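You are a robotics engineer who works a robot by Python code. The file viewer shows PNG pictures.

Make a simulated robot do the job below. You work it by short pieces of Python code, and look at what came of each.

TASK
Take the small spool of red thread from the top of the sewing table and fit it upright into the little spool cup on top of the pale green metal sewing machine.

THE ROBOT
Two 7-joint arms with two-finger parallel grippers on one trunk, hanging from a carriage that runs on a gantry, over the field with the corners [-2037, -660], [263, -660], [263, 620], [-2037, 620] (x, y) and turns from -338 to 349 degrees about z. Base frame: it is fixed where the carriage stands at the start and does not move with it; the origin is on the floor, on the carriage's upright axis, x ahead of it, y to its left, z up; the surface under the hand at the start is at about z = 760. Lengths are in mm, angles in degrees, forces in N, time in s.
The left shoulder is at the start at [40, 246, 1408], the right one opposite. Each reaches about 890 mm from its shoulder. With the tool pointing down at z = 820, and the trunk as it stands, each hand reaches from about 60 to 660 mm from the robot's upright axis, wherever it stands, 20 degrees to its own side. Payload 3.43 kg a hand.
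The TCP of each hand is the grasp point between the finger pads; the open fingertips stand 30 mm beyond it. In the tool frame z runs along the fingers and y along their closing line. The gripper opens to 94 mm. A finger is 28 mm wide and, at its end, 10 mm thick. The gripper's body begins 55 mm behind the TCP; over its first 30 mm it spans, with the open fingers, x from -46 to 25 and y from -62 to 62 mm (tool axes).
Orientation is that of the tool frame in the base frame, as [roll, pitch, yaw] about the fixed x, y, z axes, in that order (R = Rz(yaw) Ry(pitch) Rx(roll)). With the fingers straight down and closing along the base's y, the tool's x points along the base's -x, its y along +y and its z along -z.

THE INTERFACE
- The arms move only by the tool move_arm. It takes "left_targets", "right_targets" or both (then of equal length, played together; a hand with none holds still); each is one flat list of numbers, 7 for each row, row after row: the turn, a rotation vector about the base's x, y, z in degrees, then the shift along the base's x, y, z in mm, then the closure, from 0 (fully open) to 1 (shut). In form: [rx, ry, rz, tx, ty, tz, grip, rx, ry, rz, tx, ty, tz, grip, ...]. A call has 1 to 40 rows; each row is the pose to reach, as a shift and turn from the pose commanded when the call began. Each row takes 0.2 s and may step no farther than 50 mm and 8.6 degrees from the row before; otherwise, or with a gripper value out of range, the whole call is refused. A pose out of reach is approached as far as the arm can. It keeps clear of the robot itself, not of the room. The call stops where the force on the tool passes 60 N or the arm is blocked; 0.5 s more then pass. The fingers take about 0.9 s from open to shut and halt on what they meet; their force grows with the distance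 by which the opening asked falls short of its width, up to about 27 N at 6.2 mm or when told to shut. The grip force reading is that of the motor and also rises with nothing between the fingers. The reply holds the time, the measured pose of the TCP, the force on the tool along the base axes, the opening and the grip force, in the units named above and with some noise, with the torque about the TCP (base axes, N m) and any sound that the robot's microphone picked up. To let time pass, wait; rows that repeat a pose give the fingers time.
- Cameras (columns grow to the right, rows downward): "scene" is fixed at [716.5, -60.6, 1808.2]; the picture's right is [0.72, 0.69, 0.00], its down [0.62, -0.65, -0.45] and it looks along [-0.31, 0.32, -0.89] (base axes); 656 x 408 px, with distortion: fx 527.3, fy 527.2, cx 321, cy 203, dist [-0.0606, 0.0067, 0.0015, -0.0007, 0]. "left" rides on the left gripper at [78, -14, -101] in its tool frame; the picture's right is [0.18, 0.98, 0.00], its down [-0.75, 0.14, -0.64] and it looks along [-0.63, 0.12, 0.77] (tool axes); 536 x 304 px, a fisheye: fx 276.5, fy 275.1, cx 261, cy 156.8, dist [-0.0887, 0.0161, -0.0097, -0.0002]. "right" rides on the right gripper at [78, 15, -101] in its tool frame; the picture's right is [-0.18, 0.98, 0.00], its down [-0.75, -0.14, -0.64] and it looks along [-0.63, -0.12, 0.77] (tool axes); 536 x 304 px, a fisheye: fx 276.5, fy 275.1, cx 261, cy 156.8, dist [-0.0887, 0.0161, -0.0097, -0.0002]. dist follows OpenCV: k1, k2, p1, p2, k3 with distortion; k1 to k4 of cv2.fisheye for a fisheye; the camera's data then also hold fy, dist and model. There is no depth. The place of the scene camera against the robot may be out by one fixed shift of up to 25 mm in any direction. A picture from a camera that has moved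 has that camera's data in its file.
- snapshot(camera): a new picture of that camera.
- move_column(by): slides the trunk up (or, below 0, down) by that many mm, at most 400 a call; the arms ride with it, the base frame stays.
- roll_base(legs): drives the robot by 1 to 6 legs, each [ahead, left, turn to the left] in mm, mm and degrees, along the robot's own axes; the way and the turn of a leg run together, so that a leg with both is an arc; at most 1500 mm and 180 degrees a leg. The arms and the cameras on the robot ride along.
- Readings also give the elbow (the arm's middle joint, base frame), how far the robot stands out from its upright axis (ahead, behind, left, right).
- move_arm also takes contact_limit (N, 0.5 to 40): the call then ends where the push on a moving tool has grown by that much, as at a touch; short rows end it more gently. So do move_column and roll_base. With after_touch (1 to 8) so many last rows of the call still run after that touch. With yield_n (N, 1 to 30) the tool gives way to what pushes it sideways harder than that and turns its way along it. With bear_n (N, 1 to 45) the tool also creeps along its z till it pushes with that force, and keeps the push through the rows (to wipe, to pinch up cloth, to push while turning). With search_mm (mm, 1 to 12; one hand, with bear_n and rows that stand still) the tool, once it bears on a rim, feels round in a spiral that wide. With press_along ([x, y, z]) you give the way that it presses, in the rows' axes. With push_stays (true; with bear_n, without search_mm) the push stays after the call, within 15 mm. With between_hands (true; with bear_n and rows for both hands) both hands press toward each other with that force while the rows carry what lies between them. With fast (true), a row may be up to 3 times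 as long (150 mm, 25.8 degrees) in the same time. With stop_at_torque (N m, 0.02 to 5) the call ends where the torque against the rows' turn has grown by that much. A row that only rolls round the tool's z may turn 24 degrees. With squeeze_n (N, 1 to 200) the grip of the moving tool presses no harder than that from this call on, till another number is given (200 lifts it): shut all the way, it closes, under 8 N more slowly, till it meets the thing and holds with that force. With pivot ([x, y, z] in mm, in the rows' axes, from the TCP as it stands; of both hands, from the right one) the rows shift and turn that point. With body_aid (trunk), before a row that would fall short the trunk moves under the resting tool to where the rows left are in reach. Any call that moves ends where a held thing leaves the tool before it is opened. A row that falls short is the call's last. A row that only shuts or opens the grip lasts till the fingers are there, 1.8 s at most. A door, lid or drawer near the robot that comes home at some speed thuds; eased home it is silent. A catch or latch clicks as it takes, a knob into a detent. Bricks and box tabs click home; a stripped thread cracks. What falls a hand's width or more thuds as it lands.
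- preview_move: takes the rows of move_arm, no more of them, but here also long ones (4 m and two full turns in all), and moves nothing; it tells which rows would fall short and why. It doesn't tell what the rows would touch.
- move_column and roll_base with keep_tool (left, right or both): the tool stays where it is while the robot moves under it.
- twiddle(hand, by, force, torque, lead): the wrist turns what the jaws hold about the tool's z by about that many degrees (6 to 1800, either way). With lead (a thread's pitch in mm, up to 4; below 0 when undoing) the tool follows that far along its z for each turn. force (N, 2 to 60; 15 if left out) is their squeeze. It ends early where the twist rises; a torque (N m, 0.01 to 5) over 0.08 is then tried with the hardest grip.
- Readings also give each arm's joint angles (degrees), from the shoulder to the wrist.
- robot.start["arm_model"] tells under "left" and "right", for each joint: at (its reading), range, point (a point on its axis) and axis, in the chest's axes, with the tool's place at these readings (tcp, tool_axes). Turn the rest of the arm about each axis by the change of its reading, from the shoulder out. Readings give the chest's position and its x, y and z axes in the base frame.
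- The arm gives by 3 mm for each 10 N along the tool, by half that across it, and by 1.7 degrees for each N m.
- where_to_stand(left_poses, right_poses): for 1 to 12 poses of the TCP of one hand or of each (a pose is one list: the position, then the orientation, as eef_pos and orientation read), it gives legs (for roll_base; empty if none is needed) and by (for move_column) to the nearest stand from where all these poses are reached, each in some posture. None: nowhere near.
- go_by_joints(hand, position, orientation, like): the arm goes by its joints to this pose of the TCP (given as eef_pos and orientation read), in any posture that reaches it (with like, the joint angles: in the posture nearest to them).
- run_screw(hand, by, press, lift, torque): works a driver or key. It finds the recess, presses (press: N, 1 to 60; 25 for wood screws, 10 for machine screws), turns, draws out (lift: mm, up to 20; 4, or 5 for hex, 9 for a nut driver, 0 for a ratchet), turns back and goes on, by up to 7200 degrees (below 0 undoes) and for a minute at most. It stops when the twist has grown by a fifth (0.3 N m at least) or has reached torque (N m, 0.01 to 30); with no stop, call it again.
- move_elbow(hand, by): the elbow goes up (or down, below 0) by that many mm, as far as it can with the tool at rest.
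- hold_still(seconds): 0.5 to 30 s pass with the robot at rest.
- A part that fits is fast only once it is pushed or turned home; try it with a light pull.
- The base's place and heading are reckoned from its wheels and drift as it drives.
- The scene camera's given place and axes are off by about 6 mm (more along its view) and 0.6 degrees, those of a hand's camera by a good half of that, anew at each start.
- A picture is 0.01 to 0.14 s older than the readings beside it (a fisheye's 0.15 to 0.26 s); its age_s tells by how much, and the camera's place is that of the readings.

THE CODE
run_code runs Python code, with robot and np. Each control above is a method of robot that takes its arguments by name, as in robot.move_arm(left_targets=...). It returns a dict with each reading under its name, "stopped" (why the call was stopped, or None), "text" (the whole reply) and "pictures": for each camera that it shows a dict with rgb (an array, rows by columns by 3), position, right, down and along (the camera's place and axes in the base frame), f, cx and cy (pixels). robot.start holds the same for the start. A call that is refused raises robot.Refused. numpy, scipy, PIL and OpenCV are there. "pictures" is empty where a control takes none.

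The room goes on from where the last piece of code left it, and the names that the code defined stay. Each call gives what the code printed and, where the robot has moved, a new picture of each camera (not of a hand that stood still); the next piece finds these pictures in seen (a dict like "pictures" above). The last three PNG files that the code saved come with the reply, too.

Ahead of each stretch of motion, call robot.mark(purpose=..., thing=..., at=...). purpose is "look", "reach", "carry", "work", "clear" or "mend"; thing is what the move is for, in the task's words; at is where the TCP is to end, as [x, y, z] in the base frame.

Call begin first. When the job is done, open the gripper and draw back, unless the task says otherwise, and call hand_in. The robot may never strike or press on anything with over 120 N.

Request:
begin()

```text
The code runs in /workdir/runs/start0.
t: 0.0
left_eef_pos: [435.4, 310.0, 1300.5]
left_orientation: [-180.0, 0.1, -180.0]
left_force: [-0.4, -0.1, 0.3]
left_torque: [-0.02, -0.01, -0.02]
left_finger_gap: 93.9
left_finger_force: 0.1
left_joint angles: [-26.7, 138.9, 32.3, 115.6, -64.6, 35.4, 149.0]
left_elbow: [183.6, 455.7, 1633.1]
right_eef_pos: [560.5, -68.0, 1000.3]
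right_orientation: [180.0, 0.1, -179.9]
right_force: [-0.2, -0.5, -0.6]
right_torque: [0.0, 0.01, 0.01]
right_finger_gap: 93.9
right_finger_force: 0.1
right_joint angles: [27.8, -9.0, -16.8, 75.8, 0.4, -104.9, 18.6]
right_elbow: [221.1, -184.2, 1129.7]
trunk travel left (down, up): [-561.0, 220.0]
robot x, y, heading: [1.7, -1.4, -0.2]
stands out: [609.0, 94.0, 539.0, 312.0]
chest position: [-0.9, 0.3, 1407.9]
chest axes: [[1.0, 0.0, 0.0], [0.0, 1.0, 0.0], [0.0, 0.0, 1.0]]
at 0 s; pictures: scene, right, left
```

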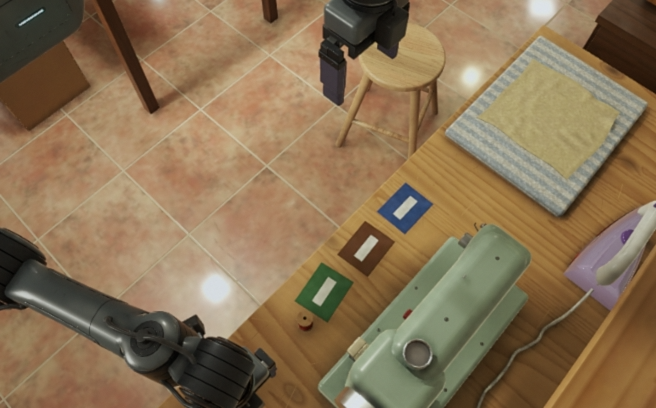

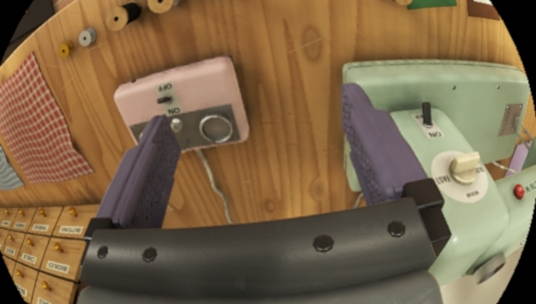

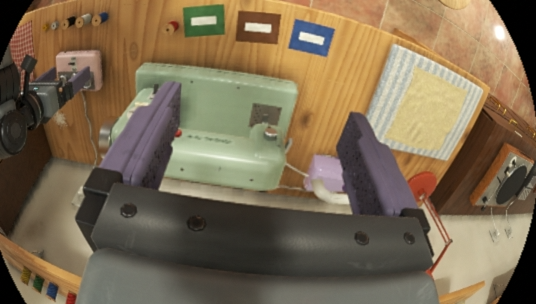

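```python
import cv2, json
from PIL import Image
P=robot.start['pictures']
for k,v in P.items():
    print(k,{a:(b if a!='rgb' else b.shape) for a,b in v.items()})
print({k:v for k,v in robot.start.items() if k not in('pictures','text')})
def up(img,box,s,name):
    x0,y0,x1,y1=box
    c=img[y0:y1,x0:x1]
    c=cv2.resize(c,None,fx=s,fy=s,interpolation=cv2.INTER_CUBIC)
    Image.fromarray(c).save(name)
up(P['scene']['rgb'],(260,200,560,408),4,'a.png')
up(P['left']['rgb'],(0,0,536,304),3,'b.png')
up(P['right']['rgb'],(0,0,536,304),3,'c.png')
```

```text
scene {'position': array([ 716.5,  -60.6, 1808.2]), 'right': array([0.7245, 0.6893, 0.    ]), 'down': array([ 0.6164, -0.6479, -0.4474]), 'along': array([-0.3084,  0.3241, -0.8943]), 'f': 527.3, 'cx': 321.0, 'cy': 203.0, 'fy': 527.2, 'dist': array([-0.0606,  0.0067,  0.0015, -0.0007,  0.    ]), 'model': 'radial', 'age_s': 0.027, 'rgb': (408, 656, 3)}
right {'position': array([ 482.5,  -54.6, 1100.7]), 'right': array([ 0.184 ,  0.9829, -0.0013]), 'down': array([ 0.754 , -0.1402,  0.6416]), 'along': array([ 0.6305, -0.1191, -0.767 ]), 'f': 276.5, 'cx': 261.0, 'cy': 156.8, 'fy': 275.1, 'dist': array([-0.0887,  0.0161, -0.0097, -0.0002]), 'model': 'fisheye', 'age_s': 0.221, 'rgb': (304, 536, 3)}
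left {'position': array([ 358.6,  294.6, 1401.3]), 'right': array([-1.822e-01,  9.832e-01,  3.000e-04]), 'down': array([0.7535, 0.1394, 0.6426]), 'along': array([ 0.6317,  0.1174, -0.7662]), 'f': 276.5, 'cx': 261.0, 'cy': 156.8, 'fy': 275.1, 'dist': array([-0.0887,  0.0161, -0.0097, -0.0002]), 'model': 'fisheye', 'age_s': 0.239, 'rgb': (304, 536, 3)}
{'stopped': None, 't': 0.0, 'left_eef_pos': [435.4, 310.0, 1300.5], 'left_orientation': [-180.0, 0.1, -180.0], 'left_force': [-0.4, -0.1, 0.3], 'left_torque': [-0.02, -0.01, -0.02], 'left_finger_gap': 93.9, 'left_finger_force': 0.1, 'left_joint angles': [-26.7, 138.9, 32.3, 115.6, -64.6, 35.4, 149.0], 'left_elbow': [183.6, 455.7, 1633.1], 'right_eef_pos': [560.5, -68.0, 1000.3], 'right_orientation': [180.0, 0.1, -179.9], 'right_force': [-0.2, -0.5, -0.6], 'right_torque': [0.0, 0.01, 0.01], 'right_finger_gap': 93.9, 'right_finger_force': 0.1, 'right_joint angles': [27.8, -9.0, -16.8, 75.8, 0.4, -104.9, 18.6], 'right_elbow': [221.1, -184.2, 1129.7], 'trunk travel left (down, up)': [-561.0, 220.0], 'robot x, y, heading': [1.7, -1.4, -0.2], 'stands out': [609.0, 94.0, 539.0, 312.0], 'chest position': [-0.9, 0.3, 1407.9], 'chest axes': [[1.0, 0.0, 0.0], [0.0, 1.0, 0.0], [0.0, 0.0, 1.0]], 'arm_model': {'left': {'at': [-26.67, 138.93, 32.29, 115.55, -64.58, 35.41, 149.05], 'range': [[-66.0, 170.0], [-23.0, 147.0], [-147.0, 147.0], [2.0, 144.0], [-84.0, 84.0], [-115.0, 115.0], [-172.0, 172.0]], 'point': [[40.0, 173.2, 0.0], [40.0, 246.2, 0.0], [74.4, 313.0, 68.5], [183.2, 456.2, 226.2], [396.9, 286.2, 145.3], [435.7, 309.5, 81.6], [435.7, 309.5, 26.6]], 'axis': [[0.0, -1.0, 0.0], [0.8936, 0.0, -0.4488], [-0.3383, -0.657, -0.6737], [0.2282, 0.6373, -0.736], [-0.699, -0.419, -0.5795], [-0.5141, 0.8577, 0.0001], [-0.0001, -0.0001, 1.0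]], 'slides': [False, False, False, False, False, False, False], 'tcp': [435.7, 309.5, -108.4], 'tool_axes': [[-1.0, 0.0002, -0.0001], [0.0002, 1.0, 0.0001], [0.0001, 0.0001, -1.0]]}, 'right': {'at': [27.81, -9.02, -16.83, 75.76, 0.43, -104.88, 18.62], 'range': [[-66.0, 170.0], [-23.0, 147.0], [-147.0, 147.0], [2.0, 144.0], [-84.0, 84.0], [-115.0, 115.0], [-172.0, 172.0]], 'point': [[40.0, -173.2, 0.0], [40.0, -246.2, 0.0], [86.8, -230.3, -88.8], [221.9, -184.1, -280.7], [488.1, -92.2, -238.3], [559.7, -68.1, -218.2], [559.7, -68.1, -273.2]], 'axis': [[0.0, -1.0, 0.0], [-0.8845, 0.0, -0.4665], [0.4607, 0.1567, -0.8736], [0.326, -0.9454, 0.0023], [0.2434, 0.0816, -0.9665], [0.3192, -0.9477, 0.0004], [0.0001, -0.0004, -1.0]], 'slides': [False, False, False, False, False, False, False], 'tcp': [559.7, -68.2, -408.2], 'tool_axes': [[-1.0, 0.0001, -0.0001], [0.0001, 1.0, -0.0004], [0.0001, -0.0004, -1.0]]}}}
at 0 s; pictures: a.png, b.png, c.png
```

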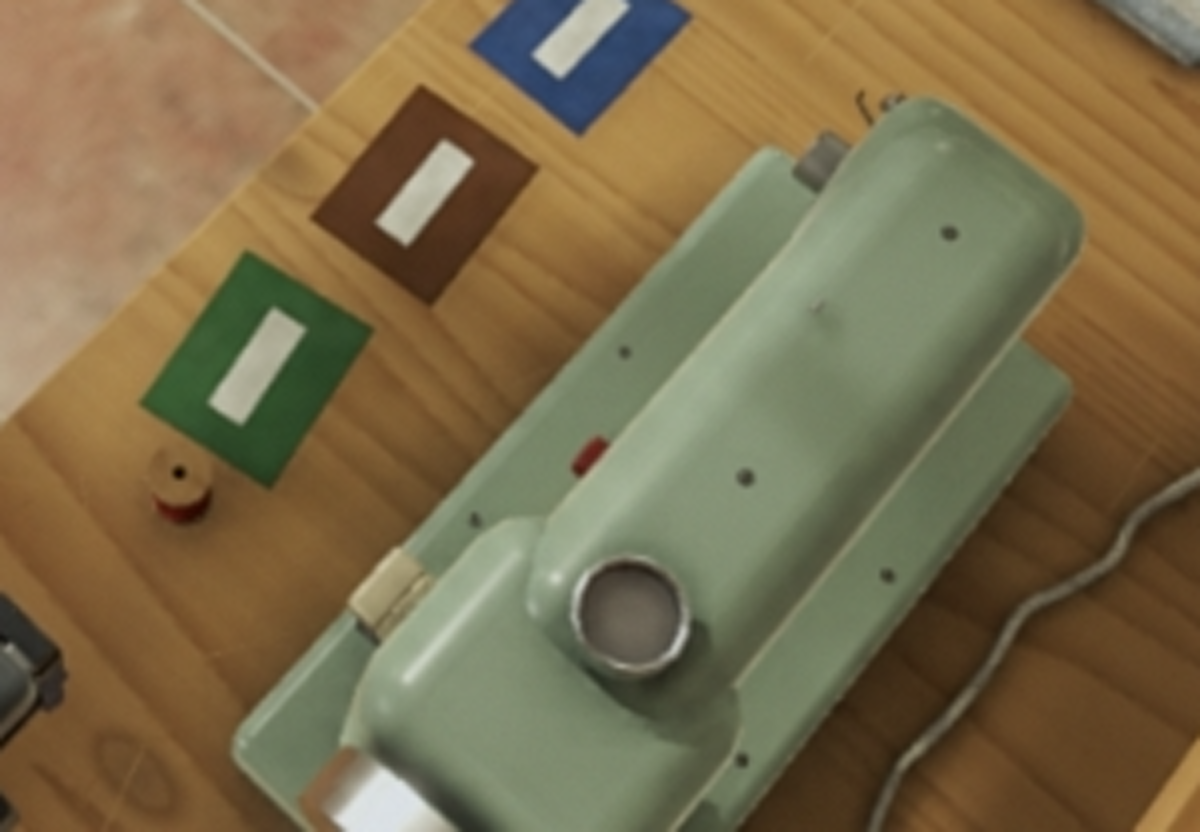

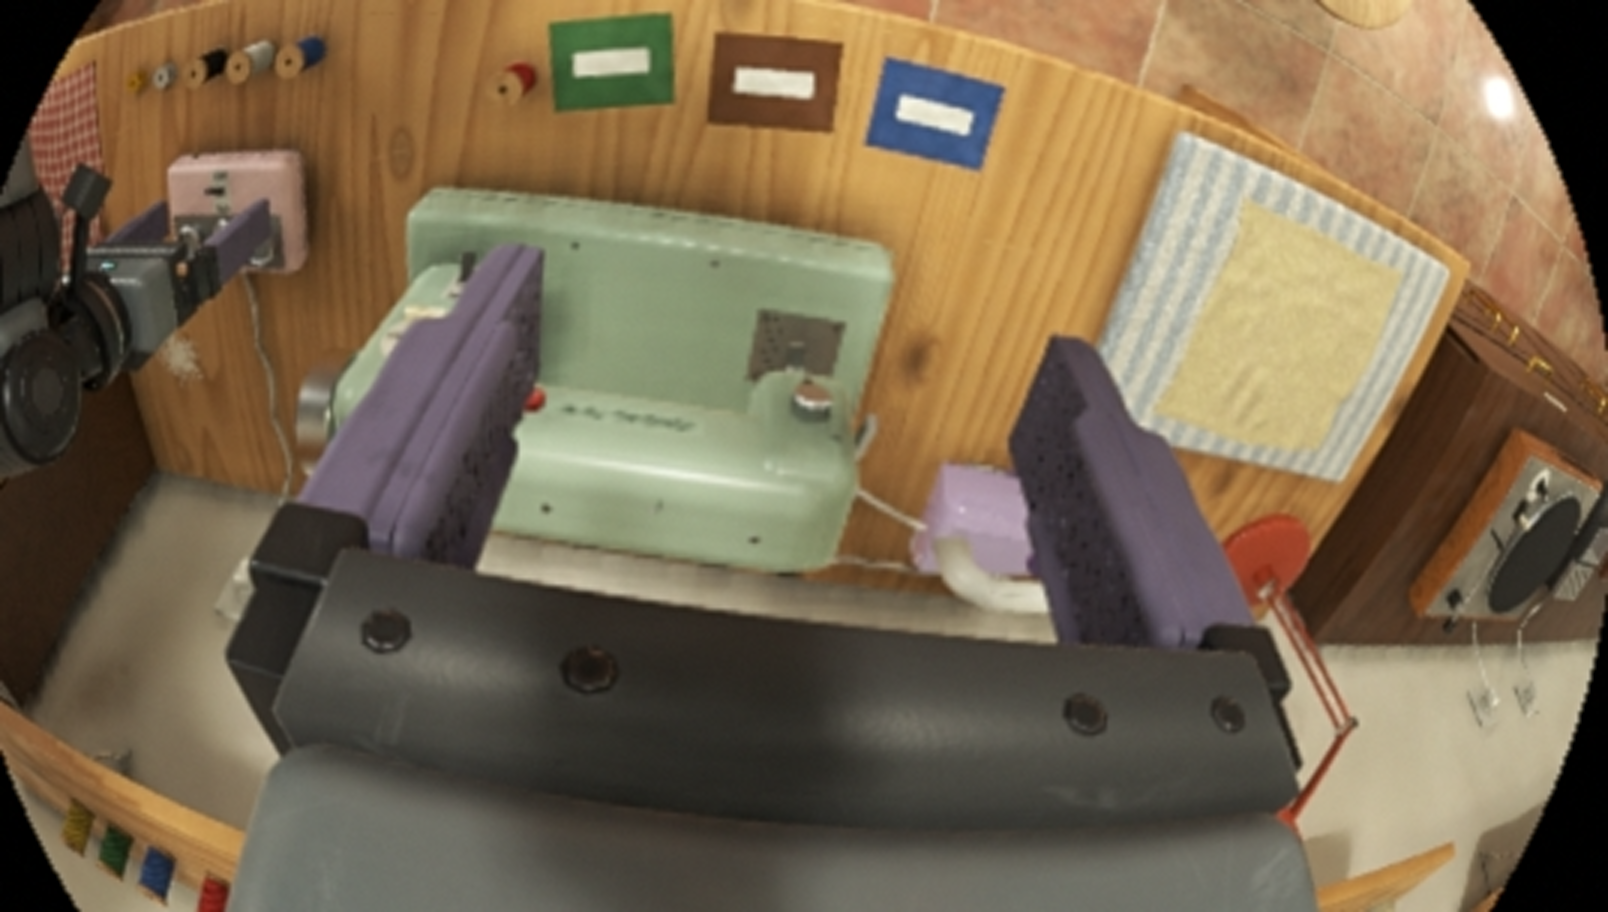

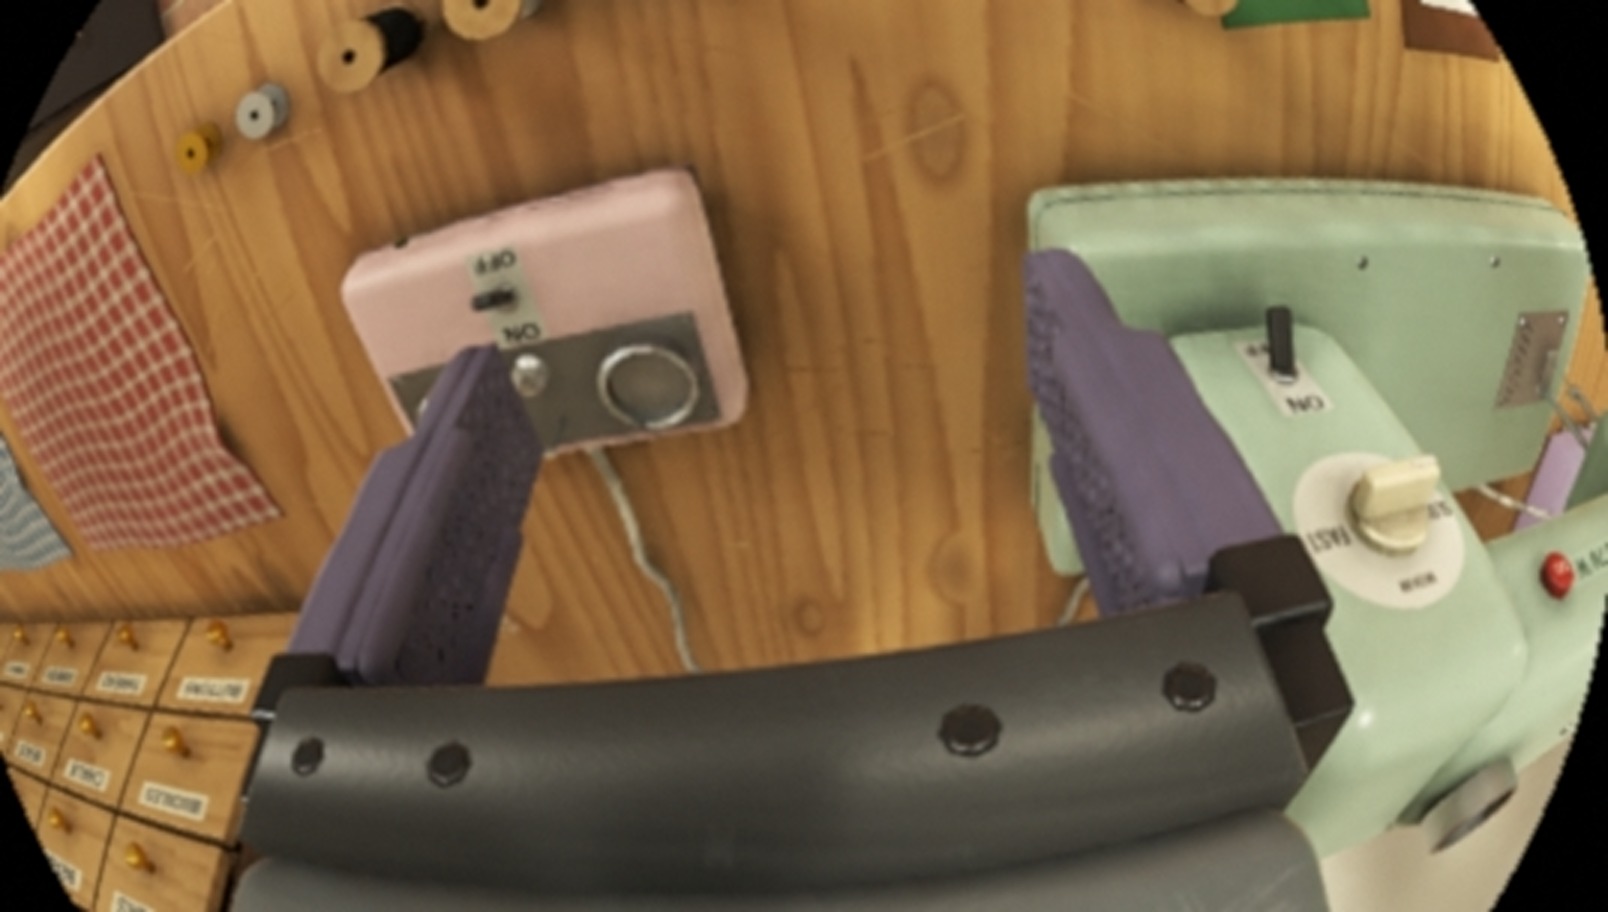

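```python
def KD(c):
    K=np.array([[c['f'],0,c['cx']],[0,c['fy'],c['cy']],[0,0,1.]])
    return K,np.array(c['dist'],float)
def Rc(c): return np.array([c['right'],c['down'],c['along']],float).T
def ray(c,uv):
    K,D=KD(c); p=np.array(uv,float).reshape(-1,1,2)
    if c['model']=='fisheye': n=cv2.fisheye.undistortPoints(p,K,D.reshape(4,1))
    else: n=cv2.undistortPoints(p,K,D)
    n=n.reshape(-1,2); d=np.c_[n,np.ones(len(n))]@Rc(c).T
    d/=np.linalg.norm(d,axis=1)[:,None]
    return d[0] if np.ndim(uv)==1 else d
def proj(c,X):
    K,D=KD(c); X=np.array(X,float); Y=(X.reshape(-1,3)-c['position'])@Rc(c)
    if c['model']=='fisheye':
        r=np.hypot(Y[:,0],Y[:,1]); th=np.arctan2(r,Y[:,2])
        td=th*(1+D[0]*th**2+D[1]*th**4+D[2]*th**6+D[3]*th**8)
        s=td/np.maximum(r,1e-9)
        uv=np.c_[K[0,0]*Y[:,0]*s+K[0,2],K[1,1]*Y[:,1]*s+K[1,2]]
    else:
        uv=cv2.projectPoints(Y.reshape(-1,1,3),np.zeros(3),np.zeros(3),K,D)[0].reshape(-1,2)
    return uv[0] if X.ndim==1 else uv
def onz(c,uv,z):
    d=ray(c,uv); p=np.array(c['position'],float)
    return p+d*((z-p[2])/d[...,2])[...,None]
def tri(obs):
    A=np.zeros((3,3));b=np.zeros(3)
    for c,uv in obs:
        d=ray(c,uv);M=np.eye(3)-np.outer(d,d);A+=M;b+=M@c['position']
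    X=np.linalg.solve(A,b)
    return X,[np.round(proj(c,X)-uv,1) for c,uv in obs]
S,L,R=P['scene'],P['left'],P['right']
def s4(x,y): return np.array([260+(x+.5)/4-.5,200+(y+.5)/4-.5])
def h3(x,y): return np.array([(x+.5)/3-.5,(y+.5)/3-.5])
np.set_printoptions(precision=1,suppress=True)
print('spool top',tri([(S,s4(179,472)),(L,h3(502,89))]))
print('green corners')
for a,b in [((140,403),(549,22)),((247,250),(671,12)),((374,329),(675,102)),((272,488),(555,112)),((310,216),(716,32)),((421,86),(843,42)),((540,167),(836,132)),((432,306),(708,121)),((582,136),(865,144))]:
    print(tri([(S,s4(*a)),(L,h3(*b))]), onz(S,s4(*a),760), onz(L,h3(*b),760))
print('top screws',tri([(S,s4(745,477)),(L,h3(546,509))]),tri([(S,s4(949,233)),(L,h3(754,540))]))
print('base screws',tri([(S,s4(475,520)),(L,h3(575,245)),(R,h3(1362,263))]),tri([(S,s4(624,352)),(L,h3(714,263)),(R,h3(1494,262))]))
print('green corner', tri([(S,s4(272,488)),(L,h3(555,112)),(R,h3(1224,28))]), tri([(S,s4(374,329)),(L,h3(675,102)),(R,h3(1369,16))]))
for z in (1000,1020,1040,1060,1080): print(z,onz(S,s4(631,615),z), np.linalg.norm(onz(S,s4(571,615),z)-onz(S,s4(691,615),z)))
```

```text
spool top (array([517.2, 104.6, 798.8]), [array([0.8, 0. ]), array([-0.4, -0.5])])
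green corners
(array([467.8, 124.3, 750. ]), [array([0.7, 0. ]), array([-0.3, -0.5])]) [469.  121.5 760. ] [467.2 128.  760. ]
(array([450.7, 222.2, 752.3]), [array([ 0.8, -0. ]), array([-0.4, -0.5])]) [451.6 219.  760. ] [450.8 224.2 760. ]
(array([528.7, 236.7, 751.4]), [array([ 0.9, -0.1]), array([-0.5, -0.6])]) [529.1 232.9 760. ] [527.6 238.9 760. ]
(array([547.6, 138.6, 752.6]), [array([ 0.8, -0. ]), array([-0.4, -0.5])]) [547.7 136.1 760. ] [546.5 141.6 760. ]
(array([462.7, 259.4, 754.3]), [array([ 1.1, -0.1]), array([-0.6, -0.7])]) [462.6 255.9 760. ] [463.3 261.4 760. ]
(array([454.3, 357.8, 752.6]), [array([ 0.8, -0.2]), array([-0.5, -0.6])]) [455.1 353.3 760. ] [454.3 358.6 760. ]
(array([532.9, 367.7, 750.9]), [array([ 1.2, -0.4]), array([-0.8, -0.8])]) [533.1 361.5 760. ] [532.1 369.  760. ]
(array([542. , 266.2, 752.2]), [array([ 0.5, -0.1]), array([-0.3, -0.3])]) [542.6 262.9 760. ] [540.5 267.4 760. ]
(array([537.9, 393.6, 756.6]), [array([ 0.5, -0.2]), array([-0.3, -0.3])]) [538.  391.1 760. ] [537.5 394.  760. ]
top screws (array([ 717.5,  209.6, 1034.3]), [array([ 0.8, -0.3]), array([-0.5, -0.4])]) (array([ 716.7,  341.2, 1036.3]), [array([ 0.8, -0.5]), array([-0.6, -0.5])])
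base screws (array([636.8, 180.6, 824.1]), [array([ 0.6, -1. ]), array([-0.4, -0.3]), array([-0.8,  0.4])]) (array([636. , 290.9, 826.3]), [array([ 0.4, -0.9]), array([-0.4, -0.3]), array([-0.5,  0.4])])
green corner (array([545.9, 139.1, 752.7]), [array([ 0.3, -0.8]), array([-0.2, -1.1]), array([-0.2,  2. ])]) (array([527.1, 237. , 754.4]), [array([ 0.5, -1.1]), array([-0.4, -0.8]), array([-0.4,  1.4])])
1000 [ 717.9  148.9 1000. ] 45.43944742800585
1020 [ 717.9  143.7 1020. ] 44.31498696208143
1040 [ 717.8  138.5 1040. ] 43.19052649615695
1060 [ 717.8  133.3 1060. ] 42.06606603023255
1080 [ 717.7  128.2 1080. ] 40.94160556430821
at 0 s; pictures: none, as the robot has not moved
```

```python
def snap(cam,n=6):
    ims=[];cs=[]
    for i in range(n):
        r=robot.snapshot(camera=cam); c=r['pictures'][cam]; ims.append(c['rgb'].astype(float)); cs.append(c)
    c=dict(cs[-1]); c['rgb']=np.clip(np.mean(ims,0),0,255).astype(np.uint8)
    for k in ('position','right','down','along'): c[k]=np.mean([x[k] for x in cs],0)
    c['r']={k:v for k,v in r.items() if k!='pictures'}
    return c
S0=snap('scene',4);L0=snap('left',4);R0=snap('right',4)
print(R0['r'])
def crop(c,box,s):
    x0,y0,x1,y1=box
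    return cv2.resize(c['rgb'][y0:y1,x0:x1],None,fx=s,fy=s,interpolation=cv2.INTER_CUBIC)
Image.fromarray(np.hstack([crop(S0,(285,300,325,340),16),crop(S0,(398,334,438,374),16)])).save('a.png')
Image.fromarray(np.hstack([crop(L0,(150,8,190,48),16),crop(R0,(470,248,510,288),16)])).save('b.png')
```

```text
{'stopped': None, 'text': 'taken', 'taken': ''}
at 0 s; pictures: a.png, b.png
```

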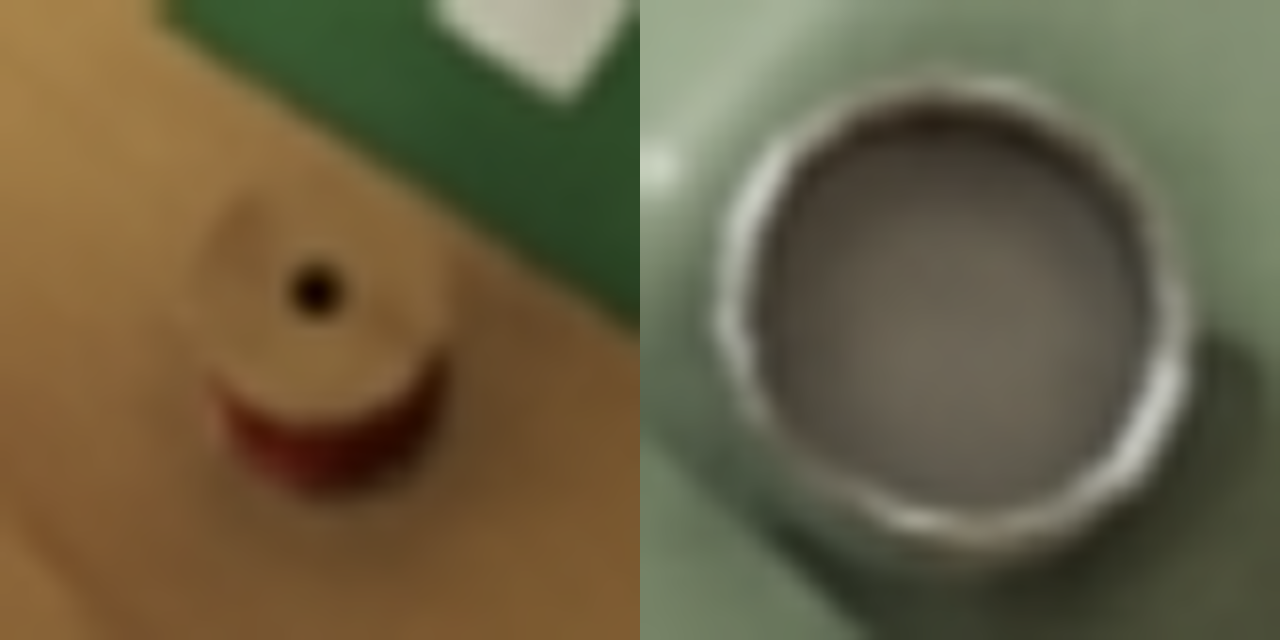

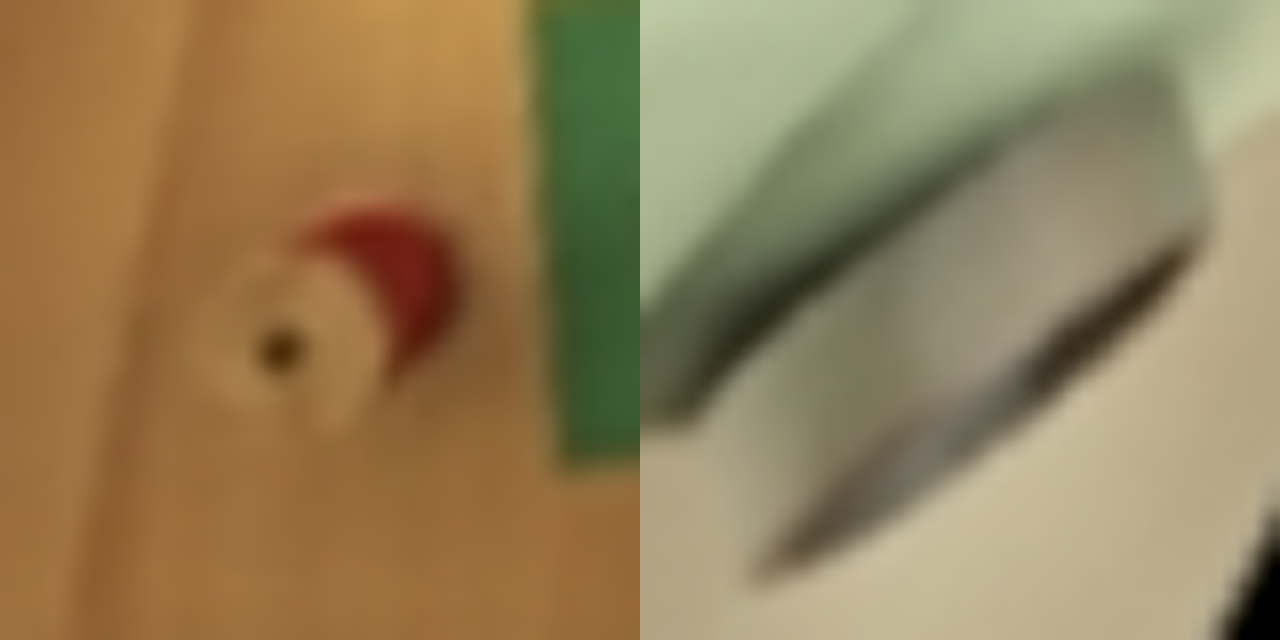

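```python
def cp(box,s,x,y): return np.array([box[0]+(x+.5)/s-.5,box[1]+(y+.5)/s-.5])
cupS=cp((398,334),16,953-640,312); cupR=cp((470,248),16,980-640,400)
X,e=tri([(S0,cupS),(R0,cupR)]);print('cup rim',X,e)
z=X[2]
print('outer',np.linalg.norm(onz(S0,cp((398,334),16,715-640,312),z)-onz(S0,cp((398,334),16,1192-640,312),z)),'inner',np.linalg.norm(onz(S0,cp((398,334),16,750-640,312),z)-onz(S0,cp((398,334),16,1155-640,312),z)))
print('cup base',tri([(S0,cupS),(R0,cp((470,248),16,930-640,245))]))
X,e=tri([(S0,cp((285,300),16,316,290)),(L0,cp((150,8),16,281,350))]);print('spool',X,e)
print('diam',np.linalg.norm(onz(S0,cp((285,300),16,186,290),800)-onz(S0,cp((285,300),16,448,290),800)))
for h in ('left','right'):
    for yaw in (180,):
        print(h,robot.where_to_stand(**{h+'_poses':[[517,105,800,180,0,yaw],[718,135,1085,180,0,yaw],[718,135,1150,180,0,yaw]]}))
print(robot.preview_move(right_targets=[0,0,0,-43,173,-100,0, 0,0,0,-43,173,-200,0, 0,0,0,-43,173,140,0, 0,0,0,157,203,140,0, 0,0,0,157,203,80,0])['text'])
print(robot.preview_move(left_targets=[0,0,0,82,-205,-400,0, 0,0,0,82,-205,-500,0, 0,0,0,82,-205,-160,0, 0,0,0,283,-175,-160,0, 0,0,0,283,-175,-220,0])['text'])
```

```text
cup rim [ 716.1  136.8 1052.5] [array([ 0.1, -1.3]), array([-1.3,  0.7])]
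outer 42.2316968900118 inner 35.856392764051265
cup base (array([ 717. ,  139.2, 1039.2]), [array([ 0. , -0.3]), array([-0.3,  0.1])])
spool [517.2 104.6 798.6] [array([0.9, 0. ]), array([-0.4, -0.6])]
diam 31.640540200813348
left {'stopped': None, 'text': 'legs: [[150.0, 0.0, 0.0]]\nby: 0.0', 'legs': [[150.0, 0.0, 0.0]], 'by': 0.0, 'pictures': {}}
right {'stopped': None, 'text': 'legs: [[225.0, 75.0, 0.0]]\nby: 0.0', 'legs': [[225.0, 75.0, 0.0]], 'by': 0.0, 'pictures': {}}
right hand would fall short: row 2, 3, 4, 5 (row 2: the arm would meet the robot's body; short by 79.0 mm and 0.0 degrees; no clear posture reaches the last pose from here; with body_aid the robot looks for a place from which the rows are in reach)
left hand would fall short: row 1, 2, 3, 4, 5 (row 1: joint 1, 2 at its end (1 is at the shoulder); short by 235.0 mm and 0.0 degrees; another posture of the arm reaches the last pose; with body_aid the robot looks for a place from which the rows are in reach)
at 0 s; pictures: scene
```

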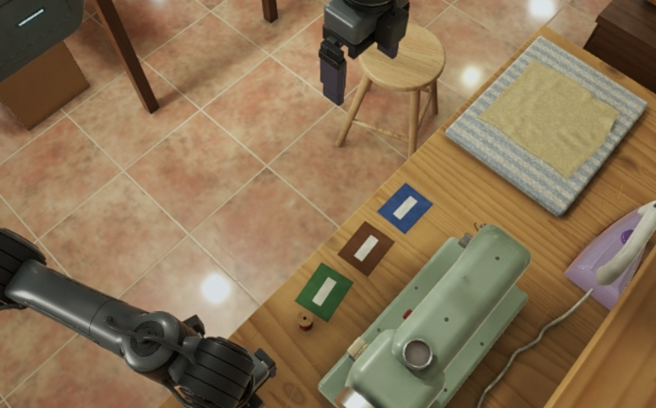

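```python
Image.fromarray(crop(S0,(456,180,656,408),5)).save('a.png')
Image.fromarray(crop(L0,(376,130,536,304),6)).save('b.png')
for uv in [(545,407),(600,318),(650,245)]:
    print('S',[onz(S0,uv,z) for z in (1200,1300,1400)])
for uv in [h3(10,715),h3(240,835),h3(1452,845),h3(1320,888)]:
    d=ray(L0,uv);print('L',[L0['position']+d*(x-L0['position'][0])/d[0] for x in (800,850,900)])
print('table back',onz(L0,h3(160,475),760),onz(L0,h3(900,597),760),onz(L0,h3(1290,620),760),'lamp base',onz(L0,h3(1270,560),775),'table corner',onz(L0,h3(1468,262),760))
from scipy.spatial.transform import Rotation as Ro
from scipy.optimize import least_squares
AM=robot.start['arm_model']
def fk(h,q):
    m=AM[h];Rm=np.eye(3);t=np.zeros(3);pts=[]
    for i in range(7):
        a=np.array(m['axis'][i]);p=np.array(m['point'][i]);pts.append(Rm@p+t)
        Ri=Ro.from_rotvec(a/np.linalg.norm(a)*np.radians(q[i]-m['at'][i])).as_matrix()
        t=Rm@(p-Ri@p)+t;Rm=Rm@Ri
    return Rm@np.array(m['tcp'])+t,Rm@np.array(m['tool_axes']).T,pts
def ik(h,p,Rt,q0):
    rg=np.array(AM[h]['range'])
    def f(q):
        a,B,_=fk(h,q);return np.r_[a-p,np.degrees(Ro.from_matrix(B@Rt.T).as_rotvec())*5,(q-q0)*0.02]
    r=least_squares(f,np.clip(q0,rg[:,0]+.1,rg[:,1]-.1),bounds=(rg[:,0],rg[:,1]));return r.x,np.linalg.norm(r.fun[:6])
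Rd=np.diag([-1.,1,-1])
for b in [(200,200,0),(200,250,0),(225,200,0),(200,200,100),(225,200,100),(250,200,150)]:
    q=np.array(AM['right']['at']);print(b)
    for p in [(560,-68,1000),(517,105,900),(517,105,805),(540,110,1120),(717,137,1130),(717,137,1085)]:
        q,e=ik('right',np.array(p)-np.array(b)-[0,0,1408],Rd,q);print('  ',p,q,round(e,1),fk('right',q)[2][3]+b+[0,0,1408])
```

```text
S [array([ 857.7,  148.2, 1200. ]), array([ 834.5,  113.9, 1300. ]), array([ 811.3,   79.5, 1400. ])]
S [array([ 851. ,  277.6, 1200. ]), array([ 828.9,  222. , 1300. ]), array([ 806.8,  166.4, 1400. ])]
S [array([ 850.7,  405.3, 1200. ]), array([ 828.6,  328.7, 1300. ]), array([ 806.5,  252.1, 1400. ])]
L [array([ 800. , -206.5, 1274.7]), array([ 850. , -263.3, 1260.4]), array([ 900. , -320.1, 1246. ])]
L [array([ 800. ,   49.4, 1273.2]), array([ 850. ,   21.6, 1258.7]), array([ 900. ,   -6.1, 1244.2])]
L [array([ 800. , 1019.6, 1279.7]), array([ 850. , 1101.7, 1265.9]), array([ 900. , 1183.8, 1252.1])]
L [array([ 800. ,  793.7, 1274.2]), array([ 850. ,  850.2, 1259.9]), array([ 900. ,  906.8, 1245.5])]
table back [1049.2 -446.1  760. ] [1053.8  563.1  760. ] [1037.7 1197.8  760. ] lamp base [ 908.8 1044.   775. ] table corner [ 423.3 1125.   760. ]
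(200, 200, 0)
   (560, -68, 1000) [  -8.6   -2.1    5.2  123.3   -3.  -114.6   -2.7] 0.0 [ 219.9  -36.8 1068.5]
   (517, 105, 900) [-11.4   6.6 -28.6 111.1   1.8 -98.   27.5] 0.0 [ 200.2  -70.1 1071. ]
   (517, 105, 805) [-10.5   5.5 -28.3  94.9   1.5 -83.   27.3] 0.0 [ 205.2  -64.  1070.1]
   (540, 110, 1120) [  -6.2    3.2  -27.3  133.6   -0.  -115.    27.5] 75.3 [ 231.   -50.6 1067.9]
   (717, 137, 1130) [  26.    -9.6  -18.8   94.5    0.  -115.    21. ] 51.0 [ 412.4   20.1 1122.3]
   (717, 137, 1085) [  24.4   -9.   -19.1   92.3    0.  -115.    21. ] 23.4 [ 404.3   17.  1116.9]
(200, 250, 0)
   (560, -68, 1000) [  -6.9   -3.5   14.3  122.2   -3.9 -114.6  -11.1] 0.0 [ 229.3   16.7 1068.2]
   (517, 105, 900) [-15.7   5.8 -19.5 114.1   0.7 -97.4  19.7] 0.0 [ 177.   -20.  1074.5]
   (517, 105, 805) [-14.4   5.1 -19.5  97.8   0.5 -82.5  19.6] 0.0 [ 184.3  -16.1 1073. ]
   (540, 110, 1120) [ -10.3    3.6  -19.1  137.3   -0.  -115.    19.5] 74.4 [ 208.6   -7.  1069.4]
   (717, 137, 1130) [  23.6   -6.4  -14.3   98.7   -0.  -115.    15.6] 56.8 [ 402.2   49.2 1112.4]
   (717, 137, 1085) [  22.1   -6.   -14.4   96.2   -0.  -115.    15.6] 29.0 [ 394.6   47.  1108.1]
(225, 200, 0)
   (560, -68, 1000) [ -13.    -2.4    5.4  127.3   -2.7 -114.1   -3.3] 0.0 [ 219.2  -34.9 1071.1]
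   (517, 105, 900) [-14.4   8.9 -30.4 114.2   1.5 -97.4  30.1] 0.0 [ 207.3  -82.8 1074.7]
   (517, 105, 805) [-13.4   7.8 -30.2  98.    1.2 -82.5  29.9] 0.0 [ 213.   -76.4 1073.2]
   (540, 110, 1120) [  -9.9    5.5  -29.1  137.7   -0.1 -115.    29.6] 74.3 [ 233.9  -63.5 1069.7]
   (717, 137, 1130) [  21.4   -8.4  -20.5  100.7   -0.  -115.    22.1] 59.3 [ 413.7   14.1 1108. ]
   (717, 137, 1085) [  20.    -7.9  -20.7   98.    -0.  -115.    22.1] 31.5 [ 406.7   11.3 1104.1]
(200, 200, 100)
   (560, -68, 1000) [-12.   -2.2   6.1 110.3  -6.5 -98.1   0.1] 0.0 [ 199.8  -36.2 1170.3]
   (517, 105, 900) [-10.7   4.5 -28.9  93.8   9.2 -82.1  20.1] 0.0 [ 204.   -57.8 1169.9]
   (517, 105, 805) [ -6.3   0.3 -26.2  72.2   6.1 -66.3  20.5] 0.0 [ 230.9  -34.3 1168.1]
   (540, 110, 1120) [  -5.3    2.8  -27.4  122.8    0.  -115.    27.5] 11.5 [ 236.1  -48.1 1167.8]
   (717, 137, 1130) [  22.3   -8.4  -19.3   88.7   -0.3 -112.5   21.2] 0.0 [ 394.2   13.4 1210.6]
   (717, 137, 1085) [  20.5   -7.7  -19.5   84.2   -0.3 -106.    21.2] 0.0 [ 384.8    9.7 1205.3]
(225, 200, 100)
   (560, -68, 1000) [-16.3  -2.8   6.3 113.9  -6.5 -97.5  -0.4] 0.0 [ 199.8  -33.4 1174.3]
   (517, 105, 900) [-13.7   6.5 -31.   96.8  10.7 -81.6  21. ] 0.0 [ 211.   -68.7 1172.9]
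   (517, 105, 805) [ -9.6   1.8 -27.9  75.6   7.1 -66.1  21.4] 0.0 [ 235.8  -42.4 1169.1]
   (540, 110, 1120) [  -8.5    4.8  -29.2  126.4    0.  -115.    29.6] 10.8 [ 241.8  -59.3 1168.8]
   (717, 137, 1130) [  18.6   -7.5  -20.7   94.2   -0.2 -114.2   22.2] 0.0 [ 399.6    8.8 1200.4]
   (717, 137, 1085) [  16.7   -6.7  -21.    89.7   -0.3 -107.6   22.3] 0.0 [ 389.1    4.5 1195.3]
(250, 200, 150)
   (560, -68, 1000) [-20.3  -2.2   6.5 109.1  -8.9 -88.7   2. ] 0.0 [ 201.7  -36.7 1229.6]
   (517, 105, 900) [-15.8   4.3 -30.4  89.   14.8 -72.7  16.2] 0.0 [ 223.6  -55.6 1224.5]
   (517, 105, 805) [ -9.   -1.2 -26.2  64.2   9.1 -56.3  18.2] 0.0 [ 264.8  -25.1 1219.4]
   (540, 110, 1120) [ -11.2   10.1  -34.   123.8    6.1 -108.9   29.5] 0.0 [ 249.9  -88.6 1222.8]
   (717, 137, 1130) [  13.2   -4.6  -24.3   94.3    4.3 -108.3   20.5] 0.0 [ 394.8   -6.4 1236.8]
   (717, 137, 1085) [  11.8   -4.4  -24.1   88.8    4.2 -101.4   20.3] 0.0 [ 387.    -7.2 1234.3]
at 0 s; pictures: a.png, b.png
```

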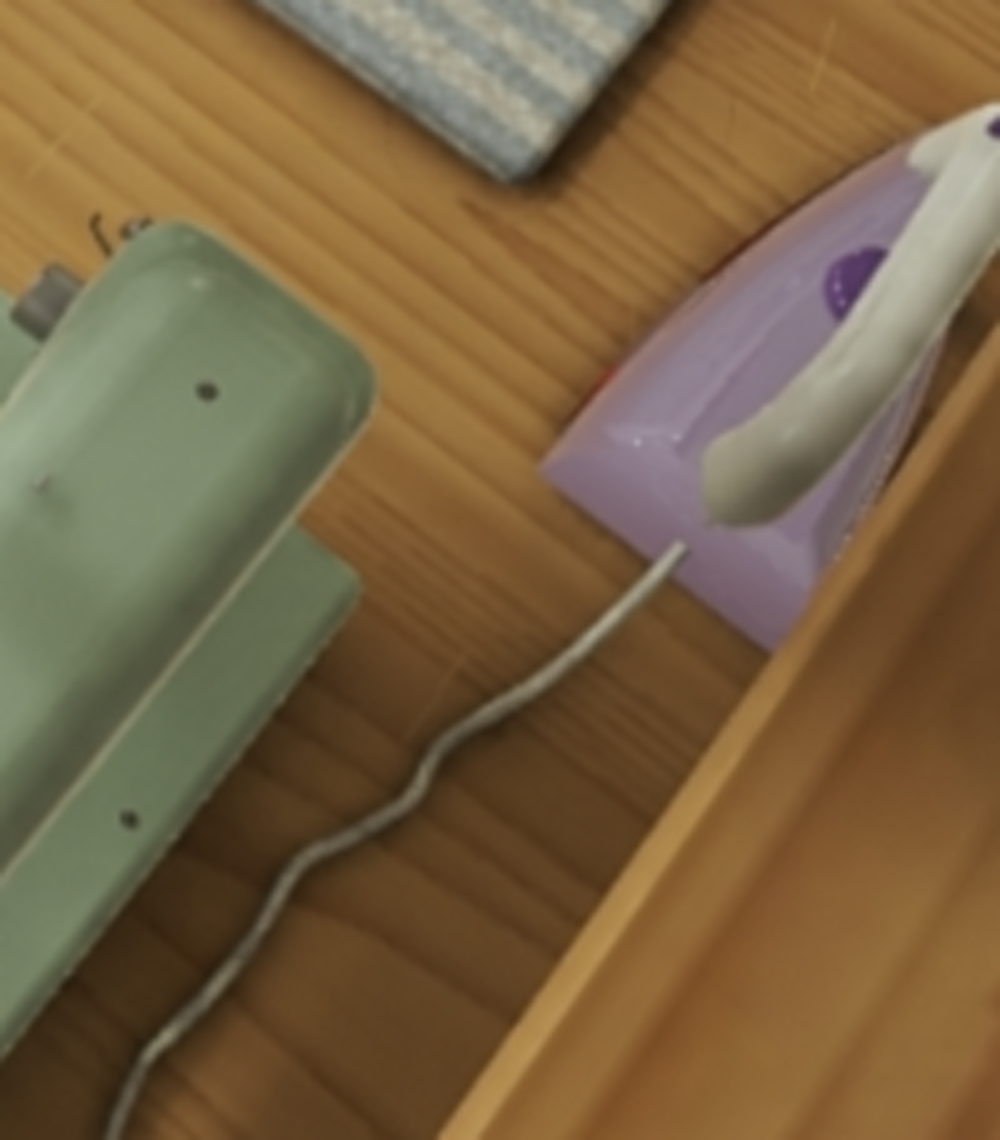

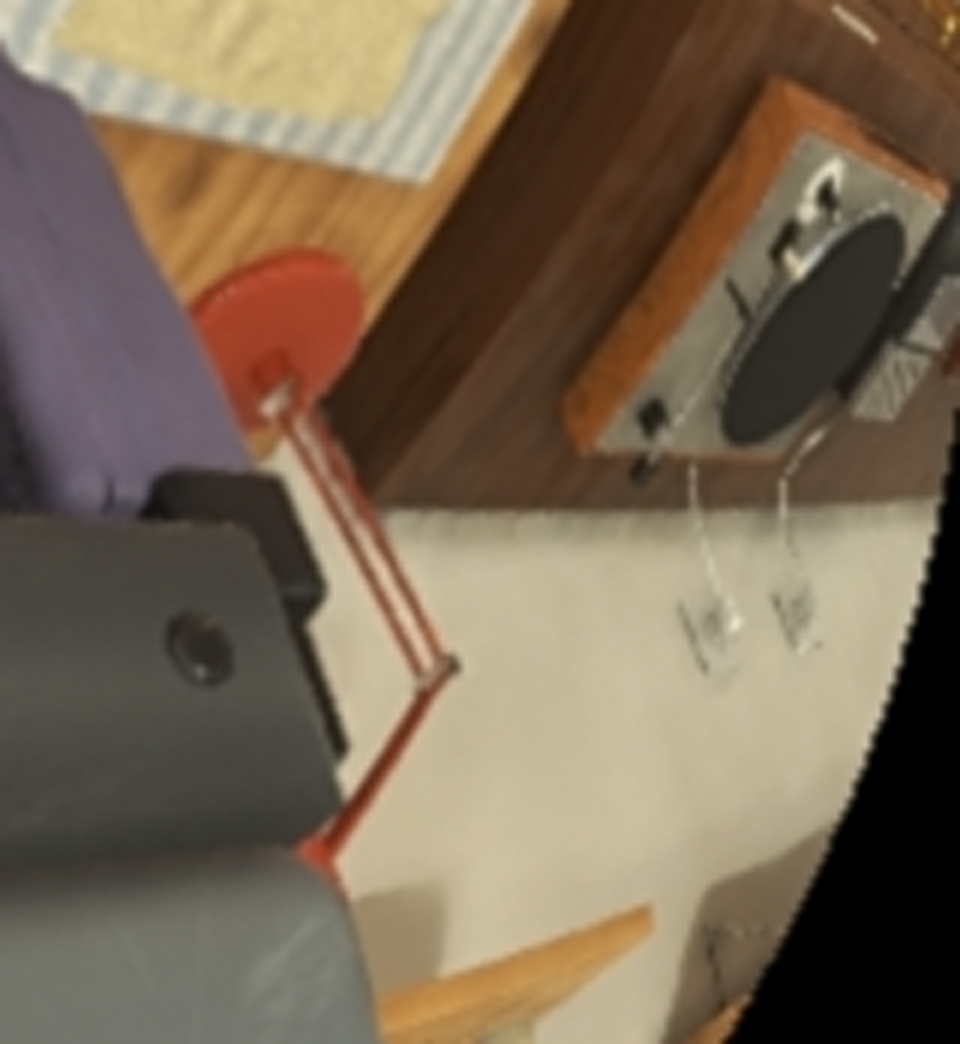

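```python
robot.mark(purpose='reach',thing='small spool of red thread',at=[517,105,810])
r=robot.move_column(by=130,keep_tool='right');print(r['text'])
if not r['stopped']:
    r=robot.roll_base(legs=[[200,200,0]],keep_tool='right');print(r['text'])
```

```text
t: 2.7
left_eef_pos: [437.1, 309.2, 1429.5]
left_orientation: [-180.0, 0.1, -180.0]
left_force: [0.0, -0.4, 0.2]
left_torque: [-0.01, 0.01, 0.01]
left_finger_gap: 93.9
left_finger_force: 0.0
left_joint angles: [-26.8, 138.9, 32.3, 115.5, -64.6, 35.3, 149.1]
left_elbow: [184.3, 456.7, 1764.2]
right_eef_pos: [559.9, -67.7, 1000.0]
right_orientation: [180.0, 0.1, -179.9]
right_force: [0.5, -0.4, 0.3]
right_torque: [0.04, -0.01, 0.0]
right_finger_gap: 93.9
right_finger_force: 0.0
right_joint angles: [28.0, -9.1, -16.6, 54.7, 0.0, -84.0, 18.9]
right_elbow: [222.1, -182.6, 1259.4]
trunk travel left (down, up): [-691.0, 90.0]
robot x, y, heading: [1.7, -1.4, -0.2]
stands out: [609.0, 94.0, 539.0, 312.0]
chest position: [-0.0, -0.6, 1538.6]
chest axes: [[1.0, 0.0, 0.0], [0.0, 1.0, 0.0], [0.0, 0.0, 1.0]]
t: 9.0
left_eef_pos: [637.0, 510.0, 1429.6]
left_orientation: [-180.0, 0.1, -179.9]
left_force: [0.5, 0.8, -0.1]
left_torque: [-0.01, -0.04, 0.0]
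left_finger_gap: 93.9
left_finger_force: 0.1
left_joint angles: [-26.7, 138.9, 32.3, 115.5, -64.6, 35.4, 149.0]
left_elbow: [384.3, 654.3, 1764.4]
right_eef_pos: [561.0, -68.9, 1000.5]
right_orientation: [180.0, 0.1, -179.8]
right_force: [0.3, 0.5, 0.7]
right_torque: [0.04, -0.01, -0.02]
right_finger_gap: 93.9
right_finger_force: 0.0
right_joint angles: [-12.2, -1.8, 6.1, 105.7, -7.8, -93.4, 1.5]
right_elbow: [202.1, -39.3, 1201.3]
trunk travel left (down, up): [-691.0, 90.0]
robot x, y, heading: [201.2, 197.5, 0.1]
stands out: [489.0, 94.0, 539.0, 330.0]
chest position: [201.2, 198.2, 1539.8]
chest axes: [[1.0, 0.0024, -0.0001], [-0.0024, 1.0, 0.0], [0.0001, 0.0, 1.0]]
at 9 s; pictures: scene, left
```

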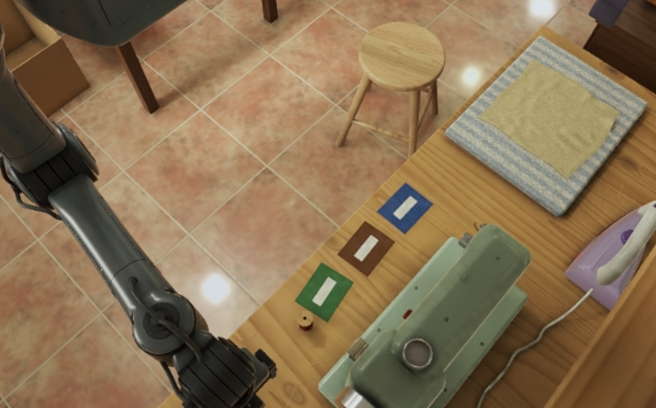

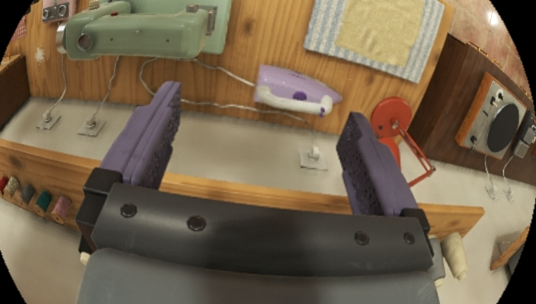

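```python
print('knob',tri([(S,s4(378,580)),(R,h3(1400,470))]))
L1=snap('left',4);S1=snap('scene',4);R1=snap('right',4)
def ease(n): 
    t=np.arange(1,n+1)/n; return t*t*(3-2*t)
def line(d,n,g0,g1,rot=(0,0,0)):
    return [float(v) for s in ease(n) for v in (*(np.array(rot)*s),*(np.array(d)*s),g0+(g1-g0)*s)]
def show(r):
    print({k:r[k] for k in r if k.startswith('right') or k in('t','stopped')}); 
    print([l for l in r['text'].split('\n') if not l.startswith(('left','right','chest','stands','trunk','t:','robot x'))])
cur=np.array(r['right_eef_pos'])
rows=line(np.array([515,105,870])-cur,9,0,0.3)
pv=robot.preview_move(right_targets=rows)['text'];print(pv)
if 'short' not in pv:
    robot.mark(purpose='reach',thing='small spool of red thread',at=[515,105,812])
    r=robot.move_arm(right_targets=rows);show(r)
    R2=snap('right',5)
    Image.fromarray(crop(R2,(0,0,536,304),3)).save('a.png')
```

```text
knob (array([634.3, 102.8, 957.5]), [array([ 0.1, -1.3]), array([-1.7,  1. ])])
every row is in reach
{'stopped': None, 't': 11.1, 'right_eef_pos': [513.9, 105.4, 869.8], 'right_orientation': [-179.9, 0.1, -180.0], 'right_force': [-0.4, -0.7, 0.3], 'right_torque': [0.05, 0.01, 0.02], 'right_finger_gap': 66.2, 'right_finger_force': 0.1, 'right_joint angles': [-8.7, 2.7, -28.2, 81.4, 6.4, -72.2, 22.3], 'right_elbow': [216.9, -50.7, 1199.2], "right joints allow a turn about the tool's z of": [70.0, -340.0]}
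[]
at 11 s; pictures: scene, right, a.png
```

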